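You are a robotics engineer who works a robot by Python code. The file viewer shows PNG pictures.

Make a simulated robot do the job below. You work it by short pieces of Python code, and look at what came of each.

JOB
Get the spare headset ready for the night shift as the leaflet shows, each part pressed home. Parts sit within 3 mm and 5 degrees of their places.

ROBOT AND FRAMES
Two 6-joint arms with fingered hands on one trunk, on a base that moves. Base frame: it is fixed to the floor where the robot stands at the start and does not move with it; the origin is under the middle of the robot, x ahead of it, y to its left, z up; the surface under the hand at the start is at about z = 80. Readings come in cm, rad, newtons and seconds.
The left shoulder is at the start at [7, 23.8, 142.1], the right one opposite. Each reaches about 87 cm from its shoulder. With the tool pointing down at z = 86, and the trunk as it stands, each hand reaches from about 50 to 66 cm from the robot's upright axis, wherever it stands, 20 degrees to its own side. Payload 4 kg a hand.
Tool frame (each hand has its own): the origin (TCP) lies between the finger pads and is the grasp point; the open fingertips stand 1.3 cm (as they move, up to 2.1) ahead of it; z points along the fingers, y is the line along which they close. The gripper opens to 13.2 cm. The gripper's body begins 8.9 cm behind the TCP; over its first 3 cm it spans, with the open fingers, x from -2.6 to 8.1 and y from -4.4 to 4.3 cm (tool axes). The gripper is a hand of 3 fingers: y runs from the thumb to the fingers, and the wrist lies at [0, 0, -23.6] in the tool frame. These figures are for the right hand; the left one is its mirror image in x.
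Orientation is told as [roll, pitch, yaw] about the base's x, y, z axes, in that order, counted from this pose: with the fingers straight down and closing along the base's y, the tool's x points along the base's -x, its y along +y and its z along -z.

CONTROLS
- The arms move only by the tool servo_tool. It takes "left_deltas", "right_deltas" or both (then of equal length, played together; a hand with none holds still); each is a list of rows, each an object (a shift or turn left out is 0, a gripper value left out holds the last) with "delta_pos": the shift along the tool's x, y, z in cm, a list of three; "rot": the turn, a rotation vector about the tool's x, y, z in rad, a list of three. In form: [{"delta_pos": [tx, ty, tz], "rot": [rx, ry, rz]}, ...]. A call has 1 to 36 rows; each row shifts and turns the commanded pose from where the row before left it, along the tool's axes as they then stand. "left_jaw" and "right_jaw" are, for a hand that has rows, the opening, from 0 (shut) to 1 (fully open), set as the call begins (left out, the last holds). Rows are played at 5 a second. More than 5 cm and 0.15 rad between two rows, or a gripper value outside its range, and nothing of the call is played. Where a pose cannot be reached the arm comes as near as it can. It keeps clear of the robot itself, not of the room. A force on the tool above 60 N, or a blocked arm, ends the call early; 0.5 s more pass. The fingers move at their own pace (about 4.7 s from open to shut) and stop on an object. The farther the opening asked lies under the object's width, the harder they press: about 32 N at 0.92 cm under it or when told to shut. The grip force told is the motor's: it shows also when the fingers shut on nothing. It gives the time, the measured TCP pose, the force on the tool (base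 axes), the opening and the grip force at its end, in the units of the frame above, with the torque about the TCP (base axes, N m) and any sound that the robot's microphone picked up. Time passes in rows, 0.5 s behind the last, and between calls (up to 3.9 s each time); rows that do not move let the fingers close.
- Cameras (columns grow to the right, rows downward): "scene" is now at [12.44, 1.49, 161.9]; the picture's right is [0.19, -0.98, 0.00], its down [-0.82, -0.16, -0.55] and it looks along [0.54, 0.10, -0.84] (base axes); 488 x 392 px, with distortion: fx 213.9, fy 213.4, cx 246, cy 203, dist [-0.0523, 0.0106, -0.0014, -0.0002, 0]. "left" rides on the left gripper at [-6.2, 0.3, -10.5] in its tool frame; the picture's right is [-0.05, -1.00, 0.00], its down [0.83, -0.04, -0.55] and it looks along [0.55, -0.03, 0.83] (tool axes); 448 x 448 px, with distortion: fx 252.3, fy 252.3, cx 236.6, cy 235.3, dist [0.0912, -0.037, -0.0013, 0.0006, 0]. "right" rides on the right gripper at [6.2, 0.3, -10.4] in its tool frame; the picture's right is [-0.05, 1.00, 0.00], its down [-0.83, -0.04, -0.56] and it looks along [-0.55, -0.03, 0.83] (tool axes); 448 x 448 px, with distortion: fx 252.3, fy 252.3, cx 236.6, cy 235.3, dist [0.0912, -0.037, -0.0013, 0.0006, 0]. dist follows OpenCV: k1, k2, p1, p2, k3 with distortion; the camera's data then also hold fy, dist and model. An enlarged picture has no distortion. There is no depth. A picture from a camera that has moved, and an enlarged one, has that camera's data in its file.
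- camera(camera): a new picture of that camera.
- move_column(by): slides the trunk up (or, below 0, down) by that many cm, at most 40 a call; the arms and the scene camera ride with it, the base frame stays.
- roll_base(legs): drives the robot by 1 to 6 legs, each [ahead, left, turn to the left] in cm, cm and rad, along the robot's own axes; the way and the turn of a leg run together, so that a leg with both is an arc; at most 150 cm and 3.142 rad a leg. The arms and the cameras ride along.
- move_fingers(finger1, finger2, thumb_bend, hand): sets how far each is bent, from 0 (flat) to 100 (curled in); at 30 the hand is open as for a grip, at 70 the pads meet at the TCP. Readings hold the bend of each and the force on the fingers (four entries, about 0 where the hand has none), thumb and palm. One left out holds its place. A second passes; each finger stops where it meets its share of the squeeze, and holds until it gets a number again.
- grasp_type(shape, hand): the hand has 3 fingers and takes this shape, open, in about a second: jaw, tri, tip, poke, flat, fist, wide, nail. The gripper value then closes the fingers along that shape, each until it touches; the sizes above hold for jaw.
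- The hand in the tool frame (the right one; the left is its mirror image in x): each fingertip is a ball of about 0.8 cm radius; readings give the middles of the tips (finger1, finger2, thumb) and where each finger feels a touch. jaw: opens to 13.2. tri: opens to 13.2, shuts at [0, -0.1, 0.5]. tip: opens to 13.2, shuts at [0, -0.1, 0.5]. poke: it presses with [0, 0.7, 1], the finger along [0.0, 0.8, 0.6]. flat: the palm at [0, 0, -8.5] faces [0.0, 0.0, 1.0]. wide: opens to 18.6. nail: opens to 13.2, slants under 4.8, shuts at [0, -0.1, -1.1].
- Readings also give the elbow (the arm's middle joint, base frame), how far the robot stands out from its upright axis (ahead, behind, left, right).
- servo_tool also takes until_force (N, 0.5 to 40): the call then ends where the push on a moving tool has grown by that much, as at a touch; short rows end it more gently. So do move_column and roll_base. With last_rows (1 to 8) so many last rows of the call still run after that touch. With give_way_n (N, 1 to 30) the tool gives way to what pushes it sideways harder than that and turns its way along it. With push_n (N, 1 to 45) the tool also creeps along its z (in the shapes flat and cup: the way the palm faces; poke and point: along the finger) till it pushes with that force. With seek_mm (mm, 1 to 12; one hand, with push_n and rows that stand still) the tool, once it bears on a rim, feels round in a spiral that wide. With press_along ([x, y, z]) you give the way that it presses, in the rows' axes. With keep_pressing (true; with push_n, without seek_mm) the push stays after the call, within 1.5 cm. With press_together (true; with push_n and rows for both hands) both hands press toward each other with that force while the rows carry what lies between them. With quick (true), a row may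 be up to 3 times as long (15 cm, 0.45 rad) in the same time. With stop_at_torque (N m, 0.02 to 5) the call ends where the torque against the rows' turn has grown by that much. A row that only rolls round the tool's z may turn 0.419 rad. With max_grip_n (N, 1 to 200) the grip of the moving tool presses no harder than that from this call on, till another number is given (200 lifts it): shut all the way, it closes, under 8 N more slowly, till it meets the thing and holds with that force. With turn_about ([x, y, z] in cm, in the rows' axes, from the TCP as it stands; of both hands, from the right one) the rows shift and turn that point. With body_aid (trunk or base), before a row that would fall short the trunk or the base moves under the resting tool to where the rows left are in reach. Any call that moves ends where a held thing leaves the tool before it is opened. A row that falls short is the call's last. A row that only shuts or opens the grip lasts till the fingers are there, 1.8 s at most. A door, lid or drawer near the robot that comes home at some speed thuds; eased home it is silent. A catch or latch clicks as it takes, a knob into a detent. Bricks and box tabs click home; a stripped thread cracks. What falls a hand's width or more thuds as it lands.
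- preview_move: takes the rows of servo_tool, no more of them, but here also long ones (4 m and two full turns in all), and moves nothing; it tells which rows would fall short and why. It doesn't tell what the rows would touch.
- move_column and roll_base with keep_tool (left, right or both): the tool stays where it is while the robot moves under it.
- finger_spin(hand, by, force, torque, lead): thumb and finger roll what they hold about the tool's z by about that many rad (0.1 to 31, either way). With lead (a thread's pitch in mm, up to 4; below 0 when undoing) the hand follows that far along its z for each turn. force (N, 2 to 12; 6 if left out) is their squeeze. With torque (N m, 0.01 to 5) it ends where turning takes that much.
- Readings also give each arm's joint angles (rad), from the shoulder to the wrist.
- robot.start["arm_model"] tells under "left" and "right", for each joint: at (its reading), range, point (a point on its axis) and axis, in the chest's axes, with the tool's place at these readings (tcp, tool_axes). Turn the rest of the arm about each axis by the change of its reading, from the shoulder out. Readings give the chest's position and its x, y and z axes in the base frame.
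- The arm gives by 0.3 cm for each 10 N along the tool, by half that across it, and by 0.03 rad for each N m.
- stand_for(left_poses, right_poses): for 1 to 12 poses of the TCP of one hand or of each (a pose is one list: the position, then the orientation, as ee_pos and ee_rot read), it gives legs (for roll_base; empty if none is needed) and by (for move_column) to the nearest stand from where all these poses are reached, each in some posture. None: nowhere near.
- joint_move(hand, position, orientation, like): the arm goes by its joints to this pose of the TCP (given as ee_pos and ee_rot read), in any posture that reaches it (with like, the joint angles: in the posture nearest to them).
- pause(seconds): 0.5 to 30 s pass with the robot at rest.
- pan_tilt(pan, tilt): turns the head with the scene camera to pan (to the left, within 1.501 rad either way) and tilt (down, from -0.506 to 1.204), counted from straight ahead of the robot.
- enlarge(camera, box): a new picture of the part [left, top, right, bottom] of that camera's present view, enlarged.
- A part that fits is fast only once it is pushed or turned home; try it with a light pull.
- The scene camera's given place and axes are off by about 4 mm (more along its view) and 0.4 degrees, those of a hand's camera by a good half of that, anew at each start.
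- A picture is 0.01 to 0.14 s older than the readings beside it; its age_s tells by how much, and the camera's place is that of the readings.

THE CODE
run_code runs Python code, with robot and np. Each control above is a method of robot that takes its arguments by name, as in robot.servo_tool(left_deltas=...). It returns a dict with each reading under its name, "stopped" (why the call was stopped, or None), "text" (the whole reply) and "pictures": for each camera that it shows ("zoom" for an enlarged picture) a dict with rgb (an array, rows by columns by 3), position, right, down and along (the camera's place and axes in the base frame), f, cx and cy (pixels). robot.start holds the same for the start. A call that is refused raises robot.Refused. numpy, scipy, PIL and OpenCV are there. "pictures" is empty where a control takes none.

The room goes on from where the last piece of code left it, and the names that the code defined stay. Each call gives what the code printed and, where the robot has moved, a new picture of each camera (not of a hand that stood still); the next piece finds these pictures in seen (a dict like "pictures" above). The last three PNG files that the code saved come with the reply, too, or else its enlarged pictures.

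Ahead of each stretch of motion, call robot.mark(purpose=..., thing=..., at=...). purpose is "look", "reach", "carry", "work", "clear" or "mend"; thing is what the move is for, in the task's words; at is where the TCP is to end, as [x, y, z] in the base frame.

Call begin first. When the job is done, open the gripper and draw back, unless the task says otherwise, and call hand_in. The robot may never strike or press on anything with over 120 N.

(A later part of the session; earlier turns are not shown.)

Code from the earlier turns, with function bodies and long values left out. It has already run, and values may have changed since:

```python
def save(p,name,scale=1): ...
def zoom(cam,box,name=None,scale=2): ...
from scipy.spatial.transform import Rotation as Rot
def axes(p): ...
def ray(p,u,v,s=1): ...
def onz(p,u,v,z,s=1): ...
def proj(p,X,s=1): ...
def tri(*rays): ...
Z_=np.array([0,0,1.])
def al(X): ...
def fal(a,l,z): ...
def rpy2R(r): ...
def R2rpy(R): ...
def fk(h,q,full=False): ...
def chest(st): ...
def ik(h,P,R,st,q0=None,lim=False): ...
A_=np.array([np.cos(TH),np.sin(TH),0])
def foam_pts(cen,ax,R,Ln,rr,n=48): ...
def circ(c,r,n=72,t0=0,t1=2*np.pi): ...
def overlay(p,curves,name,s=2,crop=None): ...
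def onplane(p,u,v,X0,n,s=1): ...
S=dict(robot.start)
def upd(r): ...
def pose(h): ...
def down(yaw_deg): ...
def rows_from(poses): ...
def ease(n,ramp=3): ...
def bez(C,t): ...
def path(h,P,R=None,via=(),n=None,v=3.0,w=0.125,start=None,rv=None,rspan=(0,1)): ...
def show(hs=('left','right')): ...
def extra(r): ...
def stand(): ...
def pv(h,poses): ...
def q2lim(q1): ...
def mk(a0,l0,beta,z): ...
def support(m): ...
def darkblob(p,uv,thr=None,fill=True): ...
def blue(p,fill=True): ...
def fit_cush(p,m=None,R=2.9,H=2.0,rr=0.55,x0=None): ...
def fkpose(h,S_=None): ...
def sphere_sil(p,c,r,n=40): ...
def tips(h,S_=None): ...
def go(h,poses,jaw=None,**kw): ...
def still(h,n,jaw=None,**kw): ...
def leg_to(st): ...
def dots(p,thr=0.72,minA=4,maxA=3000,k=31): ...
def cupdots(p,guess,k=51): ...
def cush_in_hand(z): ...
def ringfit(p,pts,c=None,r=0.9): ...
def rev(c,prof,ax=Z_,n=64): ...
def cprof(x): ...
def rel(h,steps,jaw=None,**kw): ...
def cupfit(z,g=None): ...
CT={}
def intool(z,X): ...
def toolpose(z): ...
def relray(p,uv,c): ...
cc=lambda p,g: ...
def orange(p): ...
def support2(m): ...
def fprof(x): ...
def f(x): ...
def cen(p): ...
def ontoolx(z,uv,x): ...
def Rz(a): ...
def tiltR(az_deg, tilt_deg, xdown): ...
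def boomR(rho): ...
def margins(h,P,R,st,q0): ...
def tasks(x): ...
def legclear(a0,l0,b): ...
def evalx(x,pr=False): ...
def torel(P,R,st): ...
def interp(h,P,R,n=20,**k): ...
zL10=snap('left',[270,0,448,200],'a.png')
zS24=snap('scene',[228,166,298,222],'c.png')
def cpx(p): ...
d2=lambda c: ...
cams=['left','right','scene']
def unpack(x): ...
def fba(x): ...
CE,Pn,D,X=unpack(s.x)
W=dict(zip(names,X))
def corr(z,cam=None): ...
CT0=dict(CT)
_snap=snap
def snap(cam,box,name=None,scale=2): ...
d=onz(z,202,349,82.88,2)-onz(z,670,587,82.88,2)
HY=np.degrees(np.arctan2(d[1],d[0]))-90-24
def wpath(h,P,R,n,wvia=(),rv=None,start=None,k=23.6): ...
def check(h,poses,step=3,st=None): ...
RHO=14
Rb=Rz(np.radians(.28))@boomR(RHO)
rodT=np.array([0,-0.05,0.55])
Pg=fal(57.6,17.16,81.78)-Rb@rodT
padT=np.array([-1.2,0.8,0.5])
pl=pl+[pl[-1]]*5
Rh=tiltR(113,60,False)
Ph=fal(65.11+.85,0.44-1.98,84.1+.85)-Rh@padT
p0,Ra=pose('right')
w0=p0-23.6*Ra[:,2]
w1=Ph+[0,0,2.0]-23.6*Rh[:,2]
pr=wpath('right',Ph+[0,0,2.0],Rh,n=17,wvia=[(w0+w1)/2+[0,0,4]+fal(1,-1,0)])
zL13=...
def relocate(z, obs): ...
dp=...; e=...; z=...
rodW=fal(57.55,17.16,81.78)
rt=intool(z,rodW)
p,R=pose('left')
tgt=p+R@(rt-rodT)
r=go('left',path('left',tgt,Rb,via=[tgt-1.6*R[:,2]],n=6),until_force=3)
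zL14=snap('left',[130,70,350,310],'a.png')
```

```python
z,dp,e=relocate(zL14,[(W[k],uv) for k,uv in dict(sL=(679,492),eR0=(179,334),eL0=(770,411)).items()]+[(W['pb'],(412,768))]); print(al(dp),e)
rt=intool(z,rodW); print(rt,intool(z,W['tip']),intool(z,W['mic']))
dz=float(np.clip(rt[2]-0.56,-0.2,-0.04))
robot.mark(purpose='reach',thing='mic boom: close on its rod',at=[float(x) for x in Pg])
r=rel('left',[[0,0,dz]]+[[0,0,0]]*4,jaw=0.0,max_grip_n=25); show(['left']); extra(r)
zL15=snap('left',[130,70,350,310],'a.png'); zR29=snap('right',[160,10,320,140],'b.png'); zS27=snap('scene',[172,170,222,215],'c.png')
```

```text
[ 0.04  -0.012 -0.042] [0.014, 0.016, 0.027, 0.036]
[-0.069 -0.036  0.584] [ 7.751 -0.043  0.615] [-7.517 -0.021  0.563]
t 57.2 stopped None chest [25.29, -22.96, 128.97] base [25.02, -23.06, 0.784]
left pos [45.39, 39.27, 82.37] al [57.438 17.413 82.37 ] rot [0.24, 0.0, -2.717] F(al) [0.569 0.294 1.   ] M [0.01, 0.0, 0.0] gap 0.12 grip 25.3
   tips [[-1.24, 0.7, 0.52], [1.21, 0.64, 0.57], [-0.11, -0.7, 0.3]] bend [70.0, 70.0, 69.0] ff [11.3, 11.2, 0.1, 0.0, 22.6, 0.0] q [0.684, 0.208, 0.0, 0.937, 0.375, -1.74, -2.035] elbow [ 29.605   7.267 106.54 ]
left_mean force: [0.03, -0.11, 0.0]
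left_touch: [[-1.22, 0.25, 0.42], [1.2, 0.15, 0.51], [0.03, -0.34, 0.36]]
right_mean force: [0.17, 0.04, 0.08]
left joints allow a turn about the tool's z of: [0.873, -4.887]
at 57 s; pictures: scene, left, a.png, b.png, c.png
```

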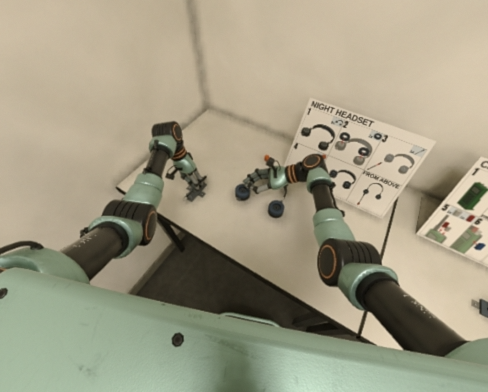

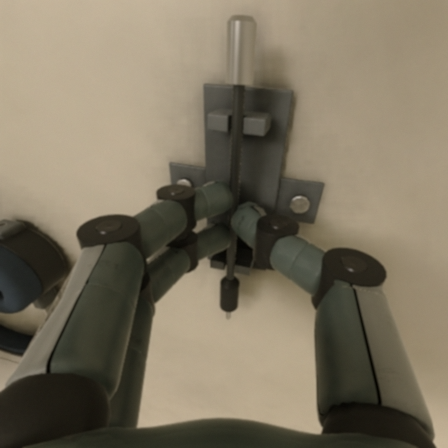

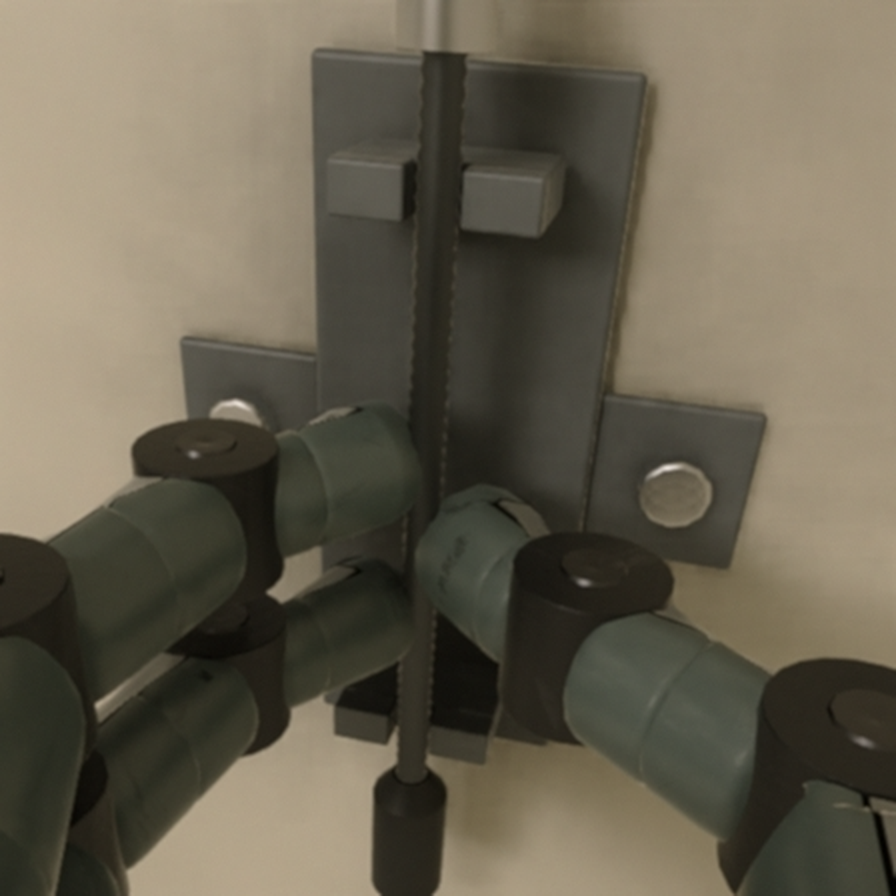

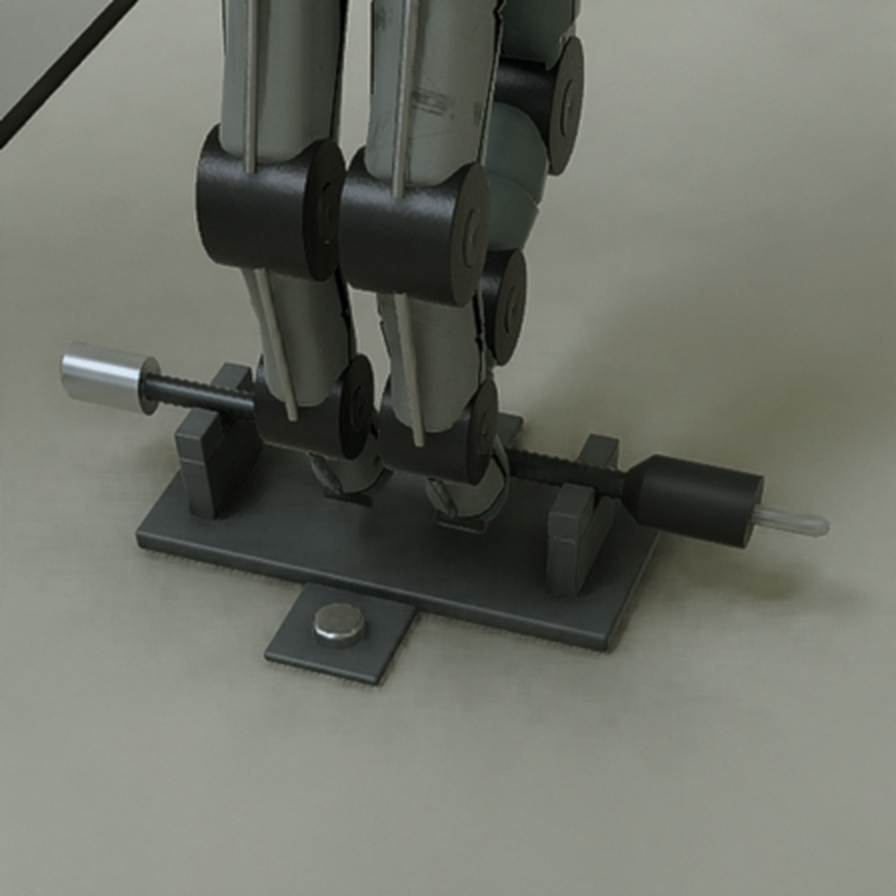

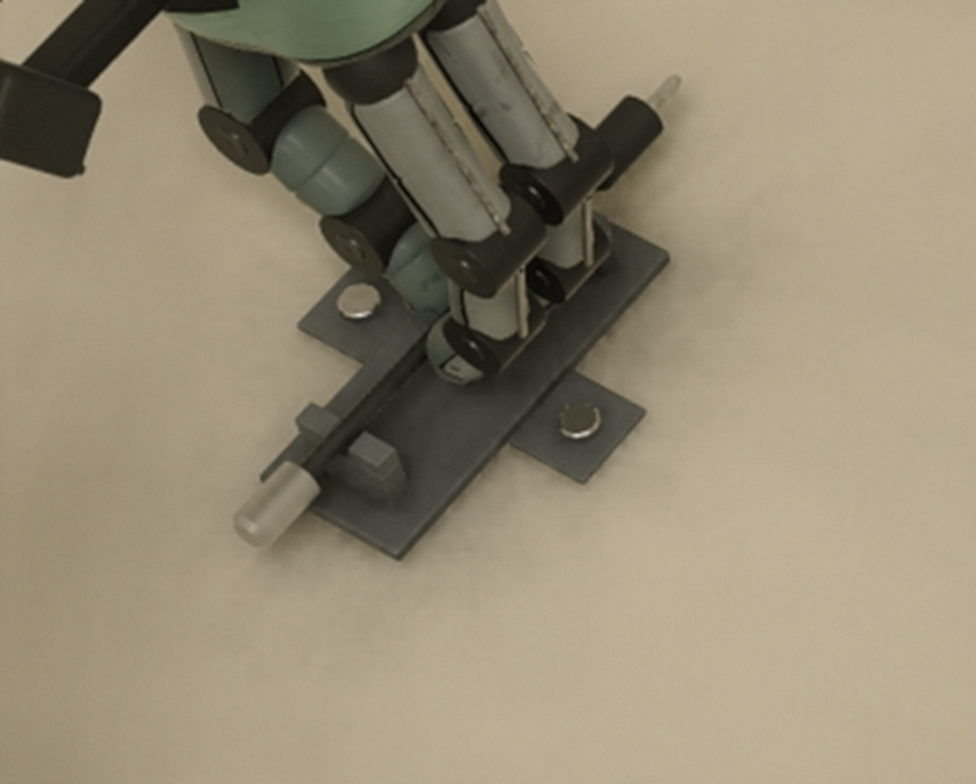

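```python
tipT=np.array([7.75,-0.04,0.47]); Rb2=Rz(np.radians(.1))@boomR(RHO)
Ppre=W['jack']-1.0*A_+[0,0,0.5]-Rb2@tipT
p,R=pose('left')
pl=path('left',Ppre,Rb2,via=[p+[0,0,5],p+[0,0,4.5],Ppre+fal(-2,2,3.5),Ppre+fal(-1.5,0,1)],n=15)
padT=np.array([-1.26,0.53,0.41]); Ph=fal(65.11+.85,0.44-1.98,84.1+.85)-Rh@padT
pr=path('right',Ph+[0,0,0.6],Rh,n=5); pr=[pr[0]]*10+pr
check('left',pl,2)
r=robot.preview_move(left_deltas=rows_from(pl),right_deltas=rows_from(pr)); print(r['text'].split('\n')[0])
if r['text'].startswith('every'):
    robot.mark(purpose='carry',thing='mic boom to the jack on the left ear cup',at=[float(x) for x in Ppre])
    r=upd(robot.servo_tool(left_deltas=rows_from(pl),right_deltas=rows_from(pr))); show(); extra(r)
    zL16=snap('left',[190,280,265,355],'a.png'); zR30=snap('right',[0,130,260,330],'b.png'); zS28=snap('scene',[205,172,265,220],'c.png')
    print([al(t) for t in tips('right')])
```

```text
left 0 [57.4 17.4 82.4] [ 0.69  0.21  0.    0.91  0.37 -1.73 -2.04] j6 0.28 elb [ 30.   7. 107.]
left 2 [57.4 17.4 83.8] [ 0.69  0.21  0.    0.96  0.38 -1.77 -2.03] j6 0.24 elb [ 30.   8. 107.]
left 4 [56.6 15.4 85.9] [ 0.63  0.2   0.    1.14  0.39 -1.87 -1.96] j6 0.13 elb [ 29.   7. 105.]
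left 6 [55.3 12.1 86. ] [ 0.53  0.16  0.    1.3   0.38 -1.93 -1.91] j6 0.08 elb [ 27.   5. 103.]
left 8 [54.1  8.8 85.6] [ 0.45  0.11  0.    1.43  0.35 -1.96 -1.87] j6 0.04 elb [ 26.   2. 102.]
left 10 [53.   5.5 84.8] [ 0.37  0.05  0.    1.53  0.29 -1.98 -1.85] j6 0.03 elb [ 24.  -0. 100.]
left 12 [52.3  2.2 83.7] [ 0.31 -0.03  0.    1.58  0.22 -1.97 -1.85] j6 0.03 elb [23. -3. 99.]
left 14 [52.8  0.5 82.3] [ 0.29 -0.08  0.    1.55  0.17 -1.93 -1.86] j6 0.08 elb [24. -5. 99.]
left 15 [53.   0.5 82.2] [ 0.3  -0.08  0.    1.54  0.16 -1.92 -1.86] j6 0.08 elb [24. -5. 99.]
every row is in reach
t 60.9 stopped None chest [25.27, -22.92, 128.95] base [25.02, -23.06, 0.784]
left pos [48.33, 21.84, 82.27] al [53.035  0.294 82.27 ] rot [0.252, -0.001, -2.717] F(al) [-0.487 -0.111 -0.4  ] M [-0.01, 0.03, 0.01] gap 0.13 grip 25.1
   tips [[-1.24, 0.7, 0.52], [1.21, 0.64, 0.57], [-0.11, -0.7, 0.3]] bend [70.0, 70.0, 69.0] ff [11.7, 11.7, 0.0, 0.1, 23.4, 0.0] q [0.298, -0.086, 0.0, 1.555, 0.166, -1.934, -1.855] elbow [23.736 -4.908 99.58 ]
right pos [60.33, 25.39, 86.74] al [65.441 -1.344 86.74 ] rot [-0.003, 1.052, -0.754] F(al) [-0.518 -0.426 -0.7  ] M [0.02, 0.0, 0.0] gap 0.01 grip 2.9
   tips [[1.21, 0.53, 0.47], [-1.2, 0.48, 0.57], [0.03, -0.28, 0.39]] bend [71.0, 71.0, 70.0] ff [0.0, 0.1, 0.1, 0.1, 0.0, 0.1] q [0.707, -0.213, 0.0, 0.672, 0.909, -1.36, -0.089] elbow [ 47.094 -36.479 107.15 ]
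left_touch: [[-1.13, 0.13, 0.36], [1.2, 0.17, 0.42], [0.0, -0.36, 0.37]]
left joints allow a turn about the tool's z of: [1.047, -4.712]
right joints allow a turn about the tool's z of: [2.967, -2.793]
[array([65.537, -0.208, 87.557]), array([65.92 , -1.249, 85.415]), array([65.045, -1.127, 86.573])]
at 61 s; pictures: scene, right, left, a.png, b.png, c.png
```

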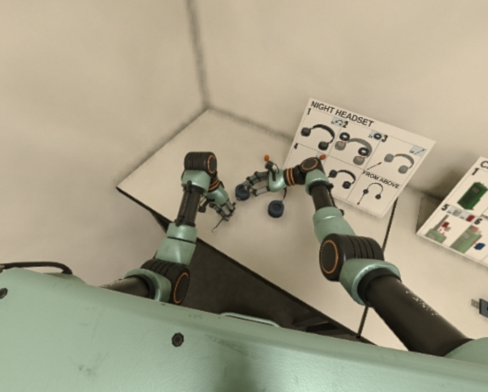

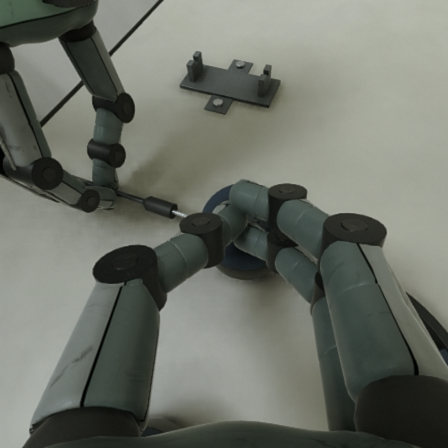

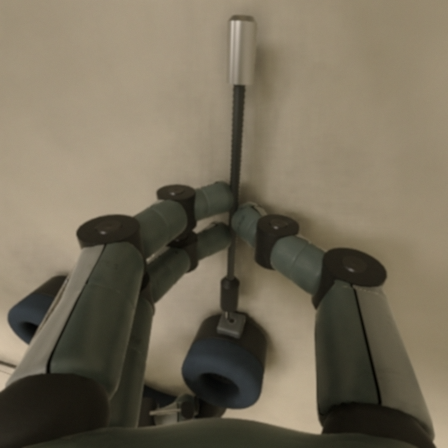

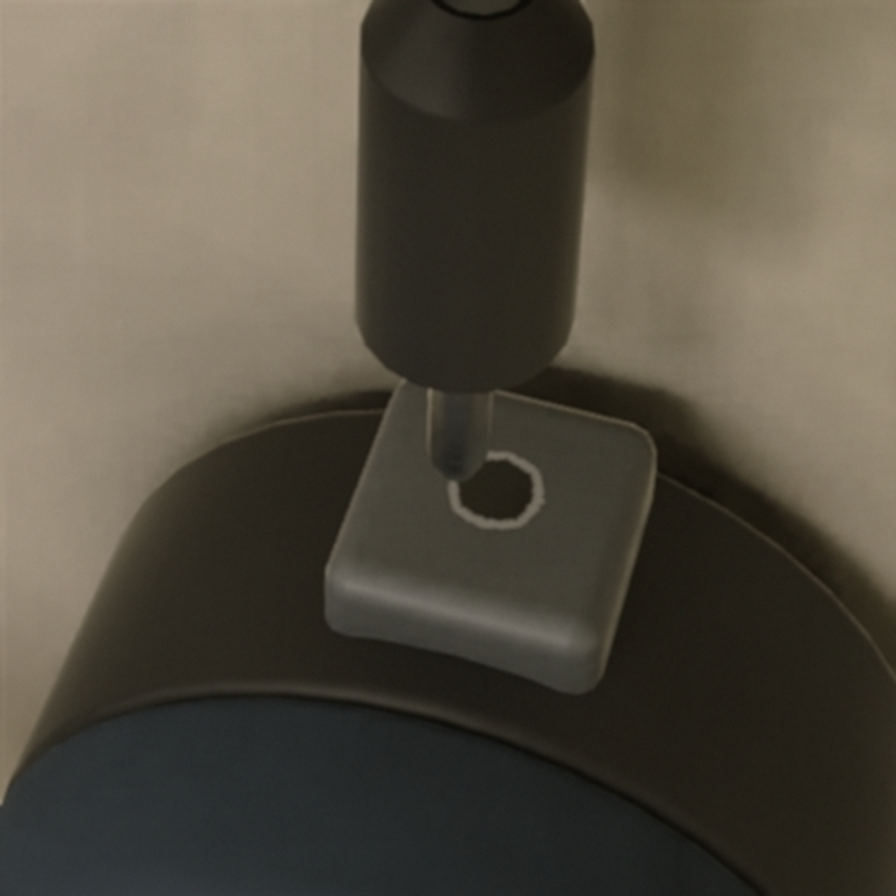

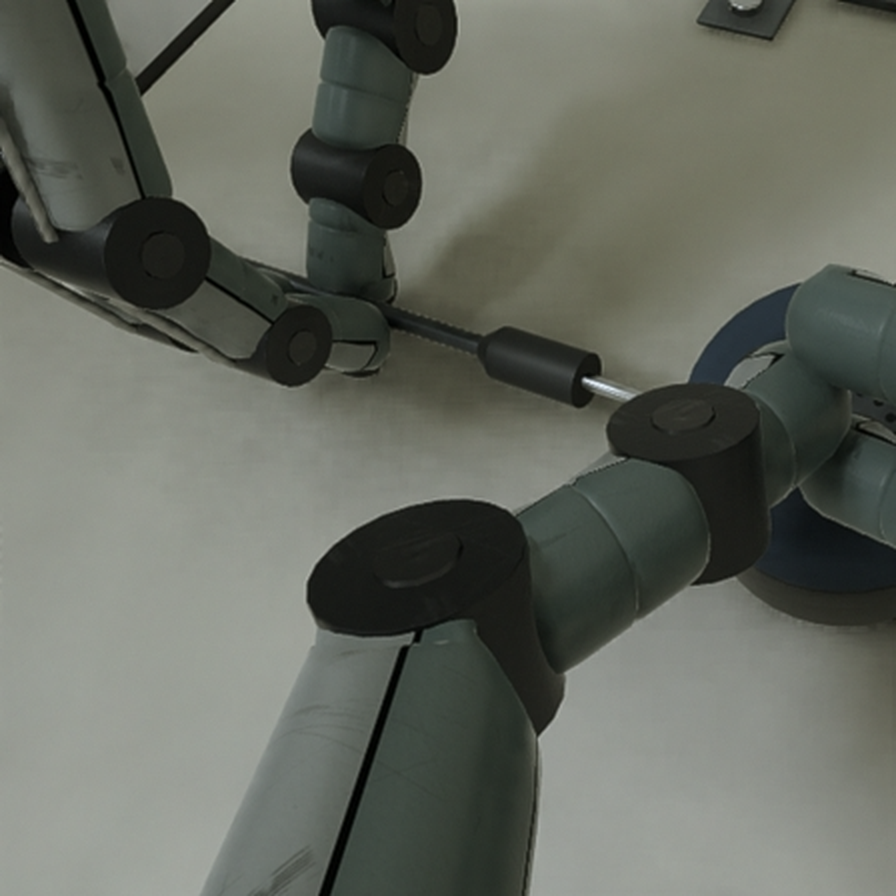

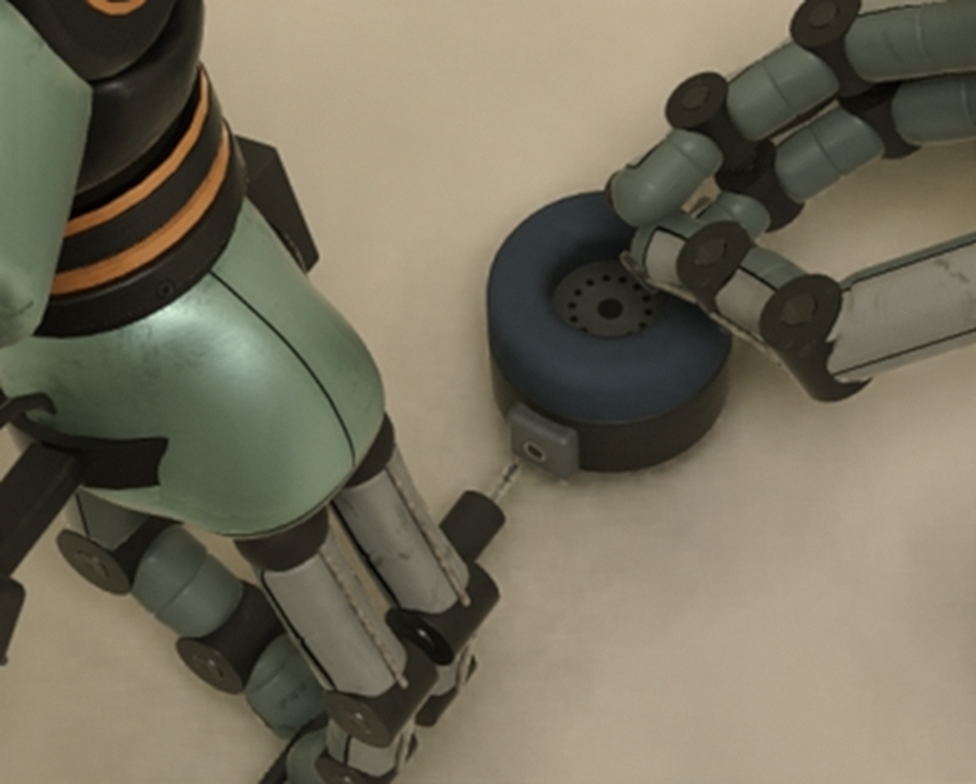

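```python
p,R=pose('right')
robot.mark(purpose='work',thing='hold the headset down by its left ear cup',at=[float(x) for x in Ph])
r=go('right',path('right',p+fal(.1,-.28,-0.9),R,via=[p+fal(.1,-.28,0)],n=4),until_force=3); show(['right']); extra(r)
dn=[float(x) for x in pose('right')[1].T@(-Z_)]
r=still('right',7,push_n=18,press_along=dn,keep_pressing=True); show(['right']); extra(r)
print([al(t) for t in tips('right')])
zL17=snap('left',[190,280,265,355],'a.png'); zR31=snap('right',[100,160,200,260],'b.png'); zS29=snap('scene',[225,182,258,209],'c.png')
```

```text
t 62.3 stopped stopped in row 4 (right hand): the force on the tool changed by as much as was asked; the commanded pose now lies on the row's line, as far along as the tool got chest [25.26, -22.95, 128.95] base [25.02, -23.06, 0.784]
right pos [60.43, 25.1, 86.37] al [65.415 -1.649 86.37 ] rot [0.004, 1.051, -0.752] F(al) [0.203 0.457 2.3  ] M [0.02, -0.01, -0.01] gap 0.01 grip 3.4
   tips [[1.17, 0.35, 0.56], [-1.26, 0.36, 0.47], [-0.04, -0.46, 0.28]] bend [71.0, 71.0, 70.0] ff [0.0, 4.0, 0.0, 0.0, 0.1, 0.0] q [0.712, -0.208, 0.0, 0.651, 0.918, -1.351, -0.106] elbow [ 47.479 -36.573 107.28 ]
left_touch: [[-1.17, 0.19, 0.35], [1.23, 0.16, 0.46], [0.02, -0.31, 0.43]]
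right_touch: [-, [-1.19, 0.24, 0.87], -]
right joints allow a turn about the tool's z of: [2.967, -2.793]
stopped in row 4 (right hand): the force on the tool changed by as much as was asked; the commanded pose now lies on the row's line, as far along as the tool got
t 64.0 stopped None chest [25.03, -23.33, 129.06] base [25.02, -23.06, 0.784]
right pos [60.49, 25.31, 86.14] al [65.555 -1.482 86.14 ] rot [0.019, 1.062, -0.736] F(al) [ 0.407  1.898 16.8  ] M [0.08, 0.05, -0.01] gap 0.01 grip 2.5
   tips [[1.17, 0.35, 0.56], [-1.2, 0.31, 0.3], [-0.03, -0.56, 0.29]] bend [71.0, 72.0, 70.0] ff [0.0, 20.4, 0.0, 0.0, 0.0, 0.0] q [0.744, -0.204, 0.0, 0.581, 0.942, -1.326, -0.147] elbow [ 48.147 -36.302 108.2  ]
left_mean force: [-0.26, 0.21, -0.3]
left_touch: [[-1.26, 0.25, 0.36], [1.19, 0.21, 0.39], [0.0, -0.27, 0.38]]
right_mean force: [0.04, 0.77, 14.24]
right_still pressing with: 18
right_touch: [-, [-1.5, 0.02, 1.08], -]
right joints allow a turn about the tool's z of: [3.142, -2.793]
[array([65.459, -0.373, 86.892]), array([65.976, -1.654, 84.949]), array([64.948, -1.479, 85.967])]
at 64 s; pictures: scene, right, a.png, b.png, c.png
```

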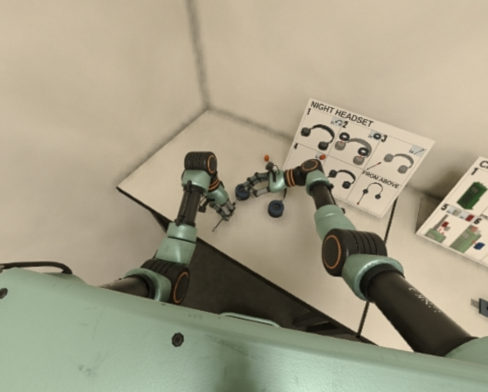

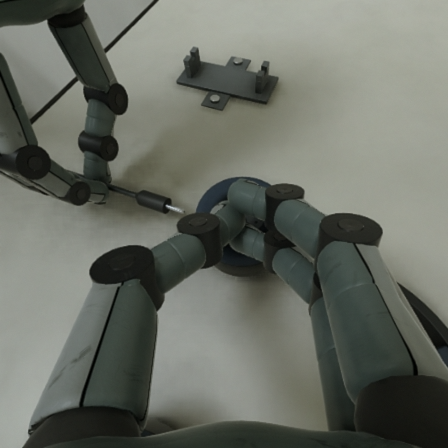

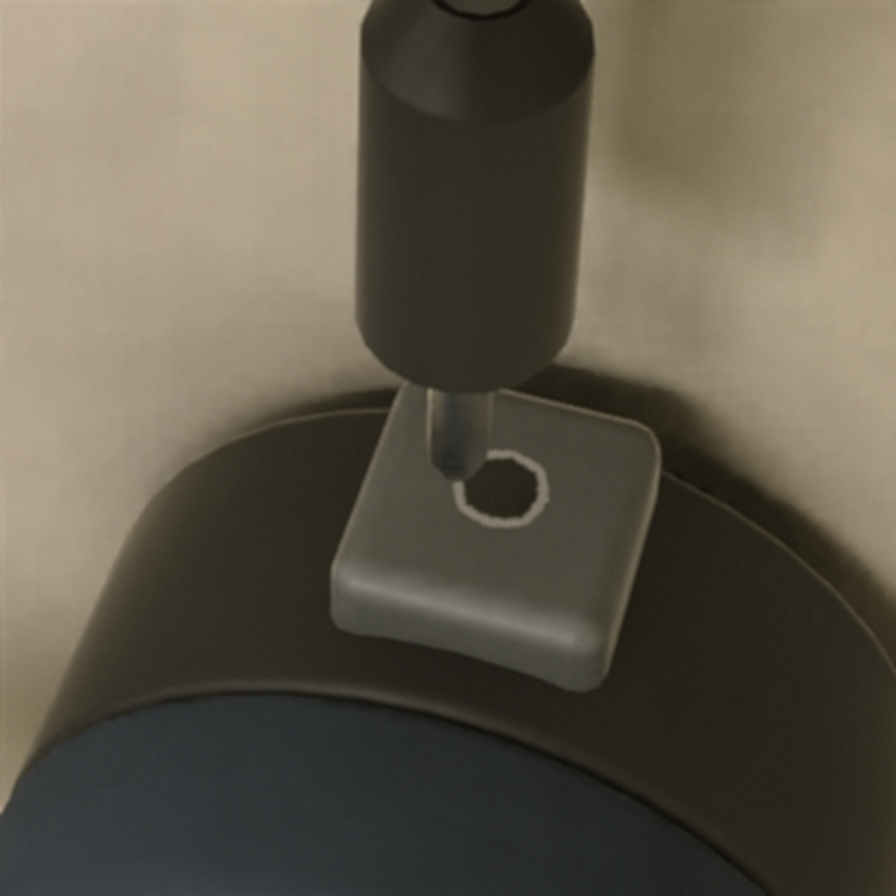

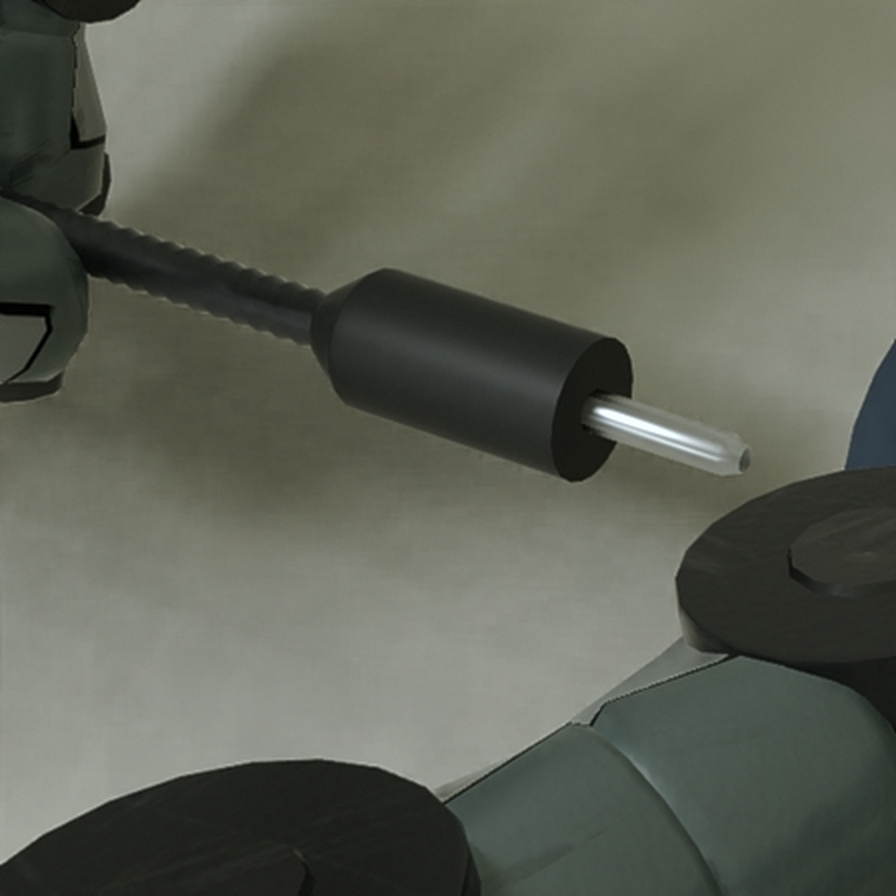

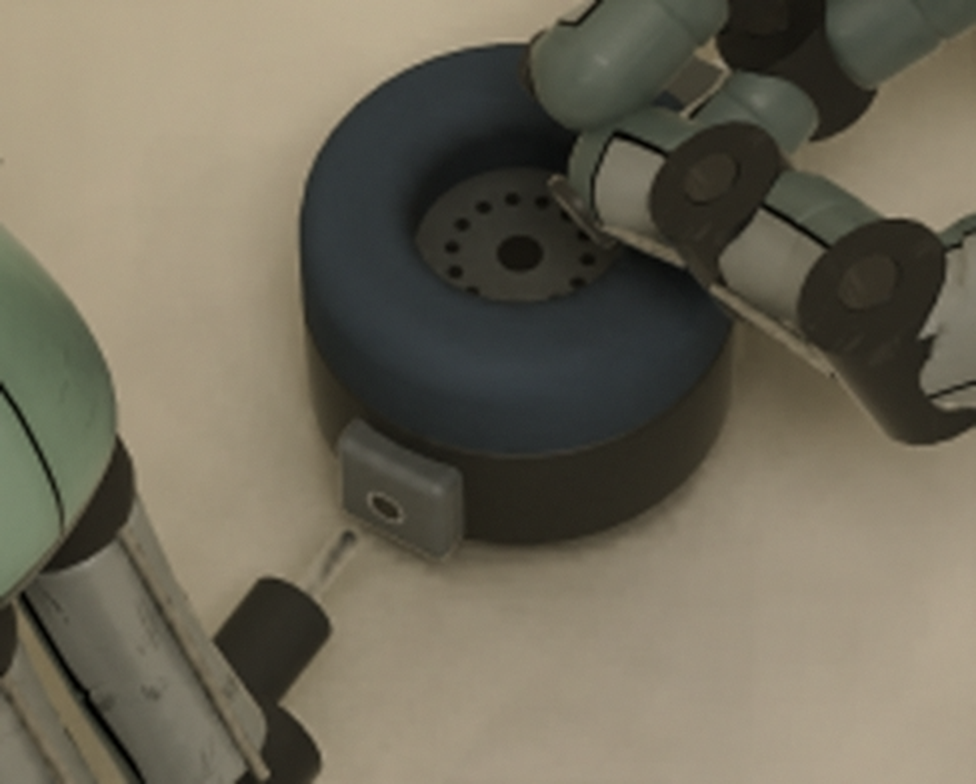

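```python
Jx,e1=tri(ray(zL17,502,489,2),ray(zS29,385,507,2)); Tp,e2=tri(ray(zL17,457,468,2),ray(zS29,351,533,2)); print(al(Jx),e1,al(Tp),e2,'offset',al(Jx-Tp))
Tp3,e3=tri(ray(zL17,457,468,2),ray(zR31,744,459,2)); print(al(Tp3),e3,intool(zL17,Tp3))
Pf,e4=tri(ray(zL17,466,305,2),ray(zR31,593,409,2)); Pb,e5=tri(ray(zL17,481,-18,2),ray(zR31,322,317,2)); print(al(Pf),e4,al(Pb),e5,intool(zL17,Pf),intool(zL17,Pb))
zL18=snap('left',[200,10,280,100],'a.png')
print(intool(zL17,Jx),intool(zL17,Tp))
```

```text
[61.814  0.348 81.133] [0.024, 0.024] [60.852  0.228 81.812] [0.033, 0.033] offset [ 0.962  0.12  -0.678]
[60.764  0.295 81.891] [0.079, 0.079] [ 7.73  -0.145  0.472]
[59.422  0.297 81.892] [0.083, 0.083] [56.979  0.291 81.994] [0.068, 0.068] [ 6.388 -0.153  0.469] [ 3.945 -0.132  0.37 ]
[ 8.78  -0.381  1.193] [ 7.818 -0.099  0.566]
at 64 s; pictures: a.png
```

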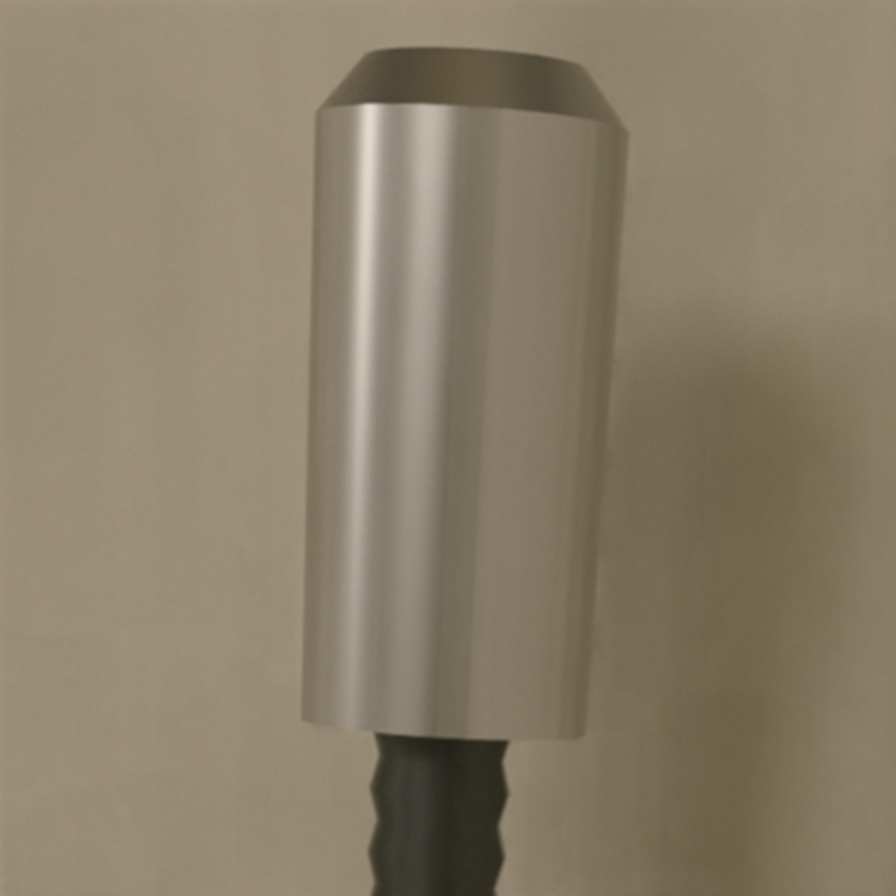

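```python
def relw(h,steps,**kw):
    R=pose(h)[1]; return rel(h,[R.T@fal(*s_) for s_ in steps],**kw)
robot.mark(purpose='carry',thing='mic boom: pin to the mouth of the jack',at=[float(x) for x in pose('left')[0]+fal(.7,.12,-.68)])
r=relw('left',[(.15,.05,-.25),(.25,.05,-.28),(.3,.02,-.15)],until_force=3); show(); extra(r)
zL19=snap('left',[190,280,265,355],'a.png'); zS30=snap('scene',[225,182,258,209],'c.png'); zR32=snap('right',[60,150,200,260],'b.png')
```

```text
t 65.8 stopped None chest [25.03, -23.34, 129.06] base [25.02, -23.06, 0.784]
left pos [48.79, 22.48, 81.63] al [53.715  0.692 81.63 ] rot [0.252, 0.001, -2.717] F(al) [ 0.05  -1.117  0.1  ] M [-0.04, 0.0, 0.02] gap 0.12 grip 25.2
   tips [[-1.24, 0.7, 0.52], [1.21, 0.64, 0.57], [-0.11, -0.7, 0.3]] bend [70.0, 70.0, 69.0] ff [11.6, 11.5, 0.1, 0.1, 23.1, 0.0] q [0.323, -0.079, 0.0, 1.494, 0.171, -1.899, -1.859] elbow [24.328 -4.537 99.8  ]
right pos [60.47, 25.36, 86.11] al [65.557 -1.428 86.11 ] rot [0.018, 1.062, -0.738] F(al) [ 0.153  0.589 16.7  ] M [0.05, 0.01, -0.03] gap 0.01 grip 3.0
   tips [[1.16, 0.36, 0.33], [-1.2, 0.31, 0.3], [-0.03, -0.56, 0.29]] bend [72.0, 73.0, 70.0] ff [0.1, 20.2, 0.0, 0.0, 0.1, 0.0] q [0.749, -0.204, 0.0, 0.571, 0.944, -1.323, -0.148] elbow [ 47.96  -36.623 108.3  ]
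left_touch: [[-1.13, 0.23, 0.38], [1.22, 0.21, 0.45], [0.07, -0.32, 0.42]]
right_still pressing with: 18
right_touch: [-, [-1.5, 0.02, 1.11], -]
left joints allow a turn about the tool's z of: [1.047, -4.712]
at 66 s; pictures: scene, left, a.png, c.png, b.png
```

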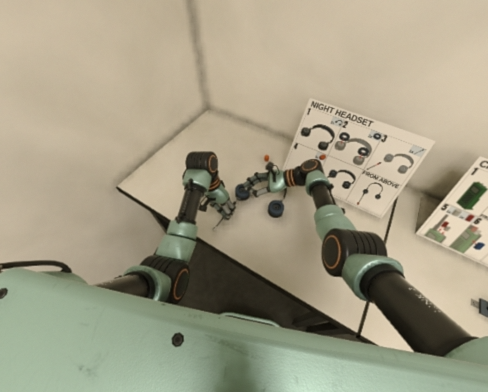

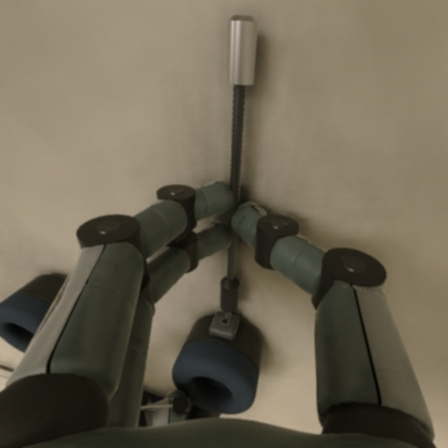

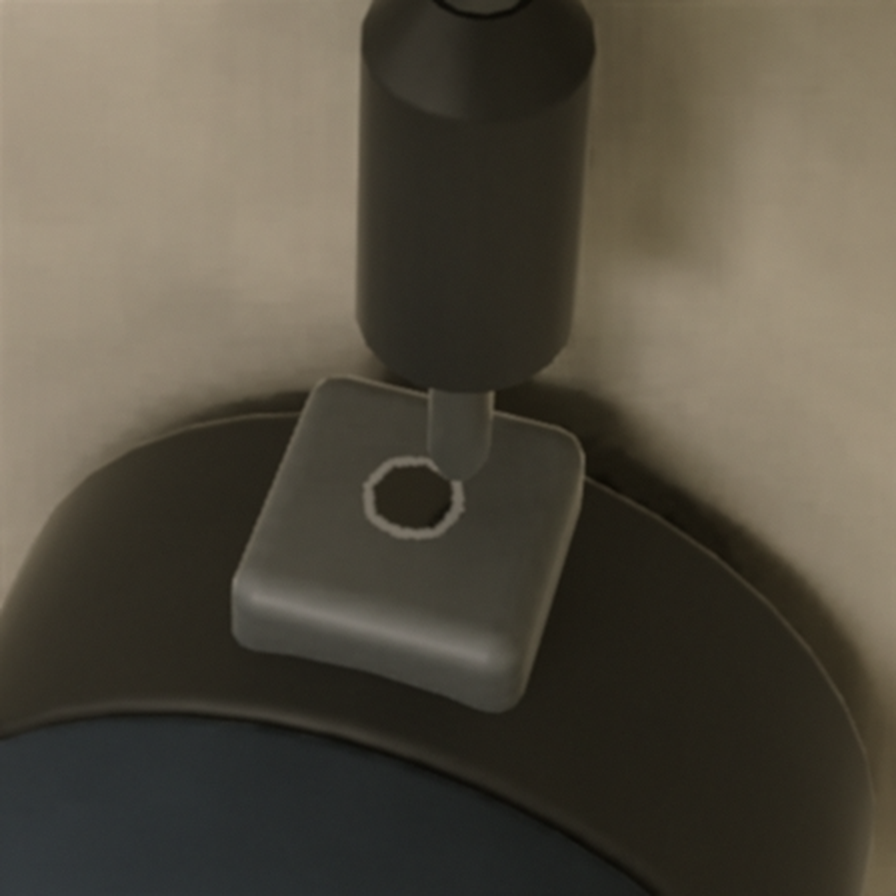

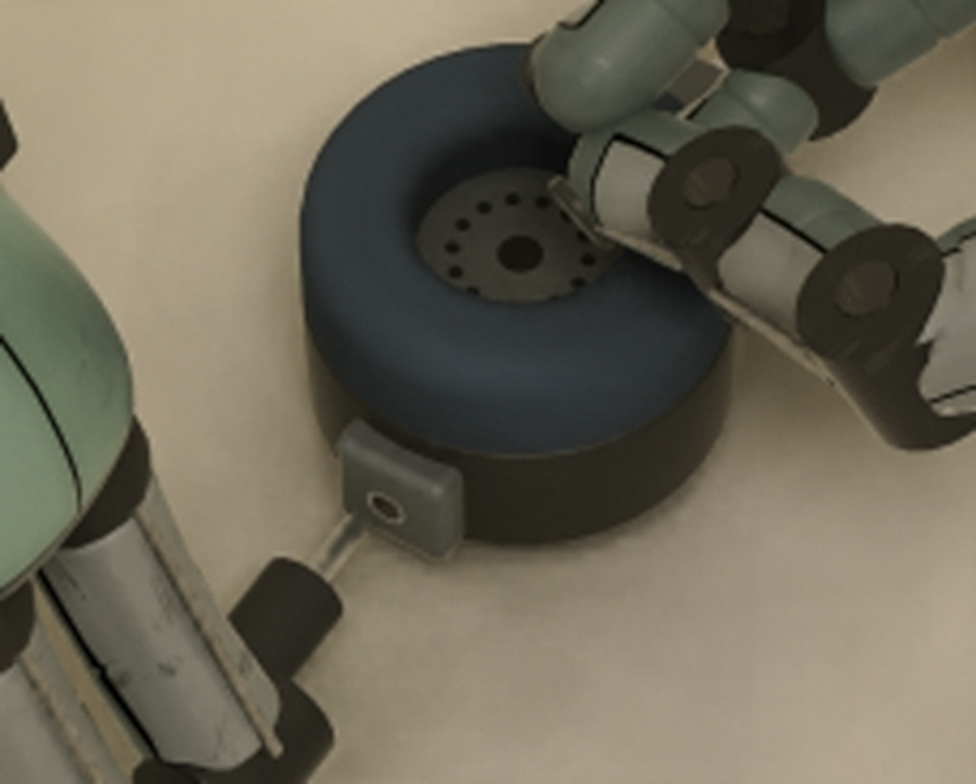

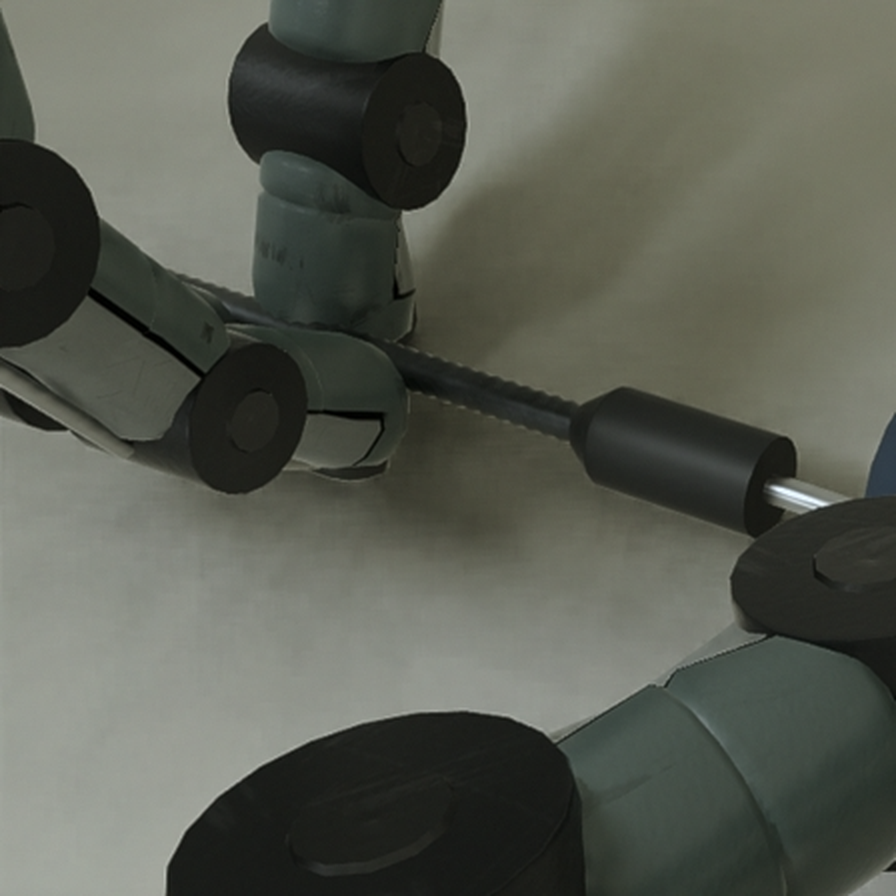

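```python
Jx,e1=tri(ray(zL19,414,498,2),ray(zS30,385,507,2)); Tp,e2=tri(ray(zL19,457,468,2),ray(zS30,363,515,2)); print(al(Jx),e1,al(Tp),e2,'offset',al(Jx-Tp))
def dq(h,d):
    p,R=pose(h); q0=ik(h,p,R,stand(),S[h+'_joint angles'])[0]; return (ik(h,p+fal(*d),R,stand(),q0)[0]-q0)*1000
print(dq('left',(1,0,0)),dq('left',(0,1,0)),dq('left',(0,0,1)))
r=relw('left',[(.04,-.04,0),(.04,-.03,0),(0,0,0)],until_force=3); show(['left']); extra(r)
zL20=snap('left',[190,280,265,355],'a.png'); zS31=snap('scene',[225,182,258,209],'c.png')
```

```text
[61.857  0.381 81.094] [0.001, 0.001] [61.655  0.597 80.982] [0.004, 0.004] offset [ 0.202 -0.216  0.111]
[ 30.371  -6.687   0.    -44.433  -6.191  14.467   0.56 ] [ 11.296  25.043   0.    -14.518  24.135   2.806  -2.692] [  5.131  -1.448   0.     24.559   0.598 -29.106   6.151]
t 66.9 stopped None chest [25.03, -23.34, 129.06] base [25.02, -23.06, 0.784]
left pos [48.94, 22.45, 81.56] al [53.84   0.603 81.56 ] rot [0.252, 0.001, -2.717] F(al) [-0.264 -0.101 -0.7  ] M [0.01, -0.02, -0.02] gap 0.12 grip 25.3
   tips [[-1.24, 0.7, 0.52], [1.21, 0.64, 0.57], [-0.11, -0.7, 0.3]] bend [70.0, 70.0, 69.0] ff [11.6, 11.5, 0.0, 0.1, 23.1, 0.0] q [0.325, -0.084, 0.0, 1.492, 0.166, -1.899, -1.859] elbow [ 24.369  -4.764 100.04 ]
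left_touch: [[-1.22, 0.16, 0.42], [1.2, 0.23, 0.35], [-0.03, -0.28, 0.39]]
right_still pressing with: 18
right_touch: [-, [-1.52, -0.01, 1.12], -]
left joints allow a turn about the tool's z of: [1.047, -4.712]
at 67 s; pictures: scene, a.png, c.png
```

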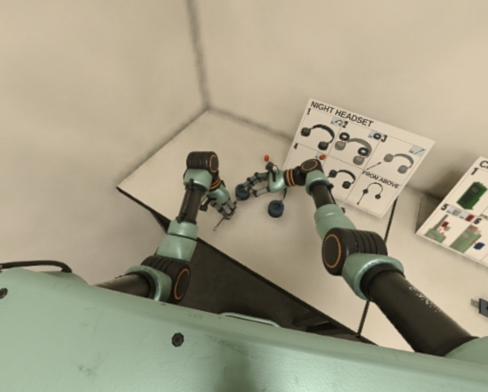

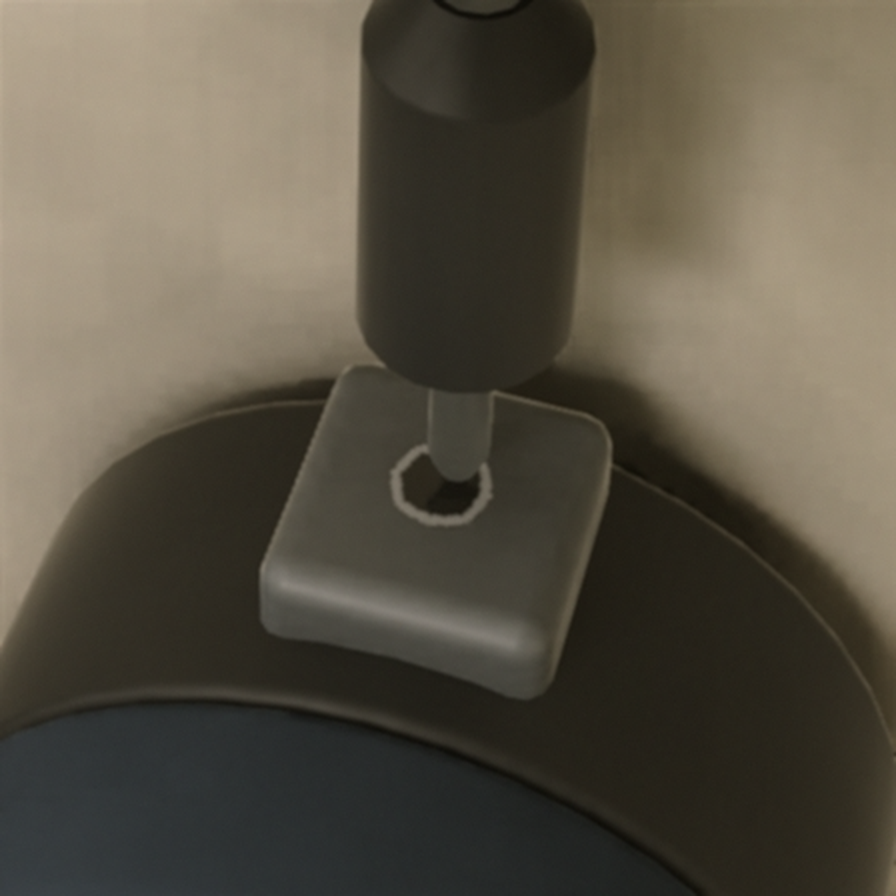

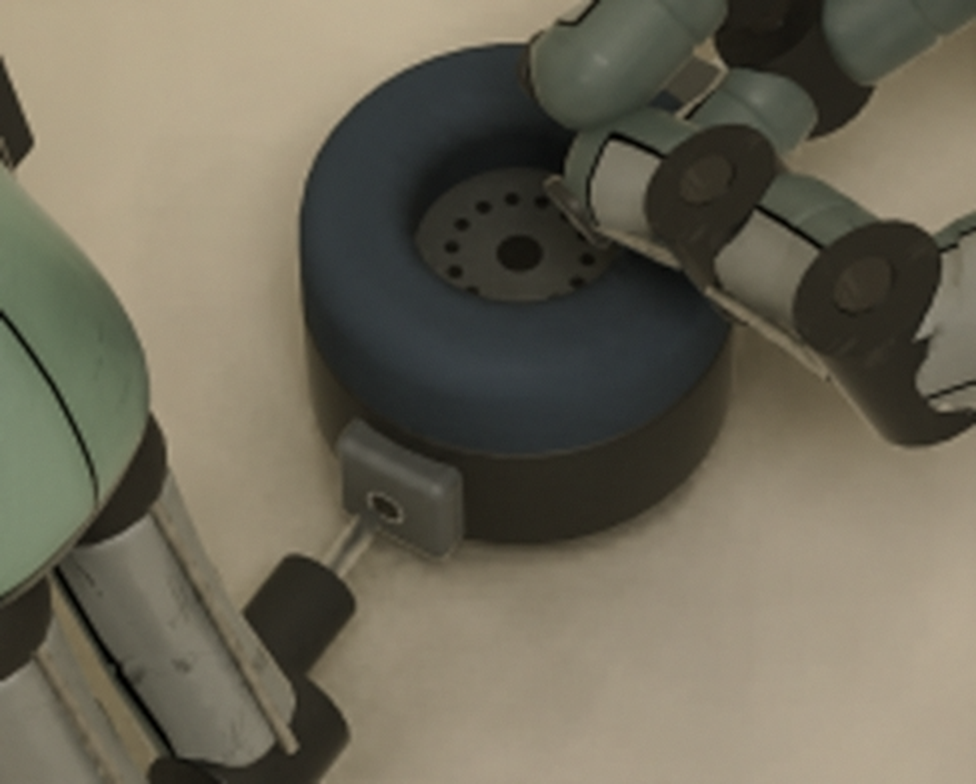

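```python
Jx,e1=tri(ray(zL20,442,484,2),ray(zS31,385,507,2)); Tp,e2=tri(ray(zL20,457,468,2),ray(zS31,378,509,2)); print('offset',al(Jx-Tp),e1,e2)
robot.mark(purpose='work',thing='push the mic boom plug home in the jack',at=[float(x) for x in pose('left')[0]+fal(1.5,-.08,0)])
r=relw('left',[(.05,-.06,0.01)]+[(.15,0,0)]*11,until_force=7); show(); extra(r)
zL21=snap('left',[190,280,265,355],'a.png'); zS32=snap('scene',[225,182,258,209],'c.png')
```

```text
offset [ 0.049 -0.074  0.076] [0.033, 0.033] [0.051, 0.051]
t 69.7 stopped None chest [25.03, -23.27, 129.04] base [25.02, -23.07, 0.784]
left pos [50.39, 22.9, 81.63] al [55.348  0.425 81.63 ] rot [0.253, -0.004, -2.718] F(al) [-4.814 -1.469  1.4  ] M [-0.02, 0.01, 0.0] gap 0.18 grip 25.0
   tips [[-1.24, 0.7, 0.52], [1.21, 0.64, 0.57], [0.03, -0.97, 0.28]] bend [71.0, 71.0, 69.0] ff [11.5, 13.1, 0.1, 0.1, 23.2, 0.0] q [0.374, -0.096, 0.0, 1.419, 0.155, -1.876, -1.857] elbow [ 25.903  -4.22  100.38 ]
right pos [60.47, 25.26, 86.14] al [65.516 -1.519 86.14 ] rot [0.018, 1.062, -0.738] F(al) [ 0.741  0.436 17.5  ] M [0.06, 0.02, 0.01] gap 0.01 grip 2.7
   tips [[1.19, 0.3, 0.43], [-1.2, 0.31, 0.3], [0.03, -0.57, 0.35]] bend [72.0, 73.0, 72.0] ff [0.0, 18.7, 0.0, 0.0, 0.0, 0.1] q [0.749, -0.204, 0.0, 0.569, 0.944, -1.321, -0.15] elbow [ 47.96  -36.623 108.3  ]
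left_touch: [[-1.23, 0.18, 0.33], [1.24, 0.2, 0.36], [-0.03, -0.33, 0.41]]
right_still pressing with: 18
right_touch: [-, [-1.45, 0.05, 1.09], -]
left joints allow a turn about the tool's z of: [1.047, -4.712]
heard: snap
at 70 s; pictures: scene, left, a.png, c.png
```

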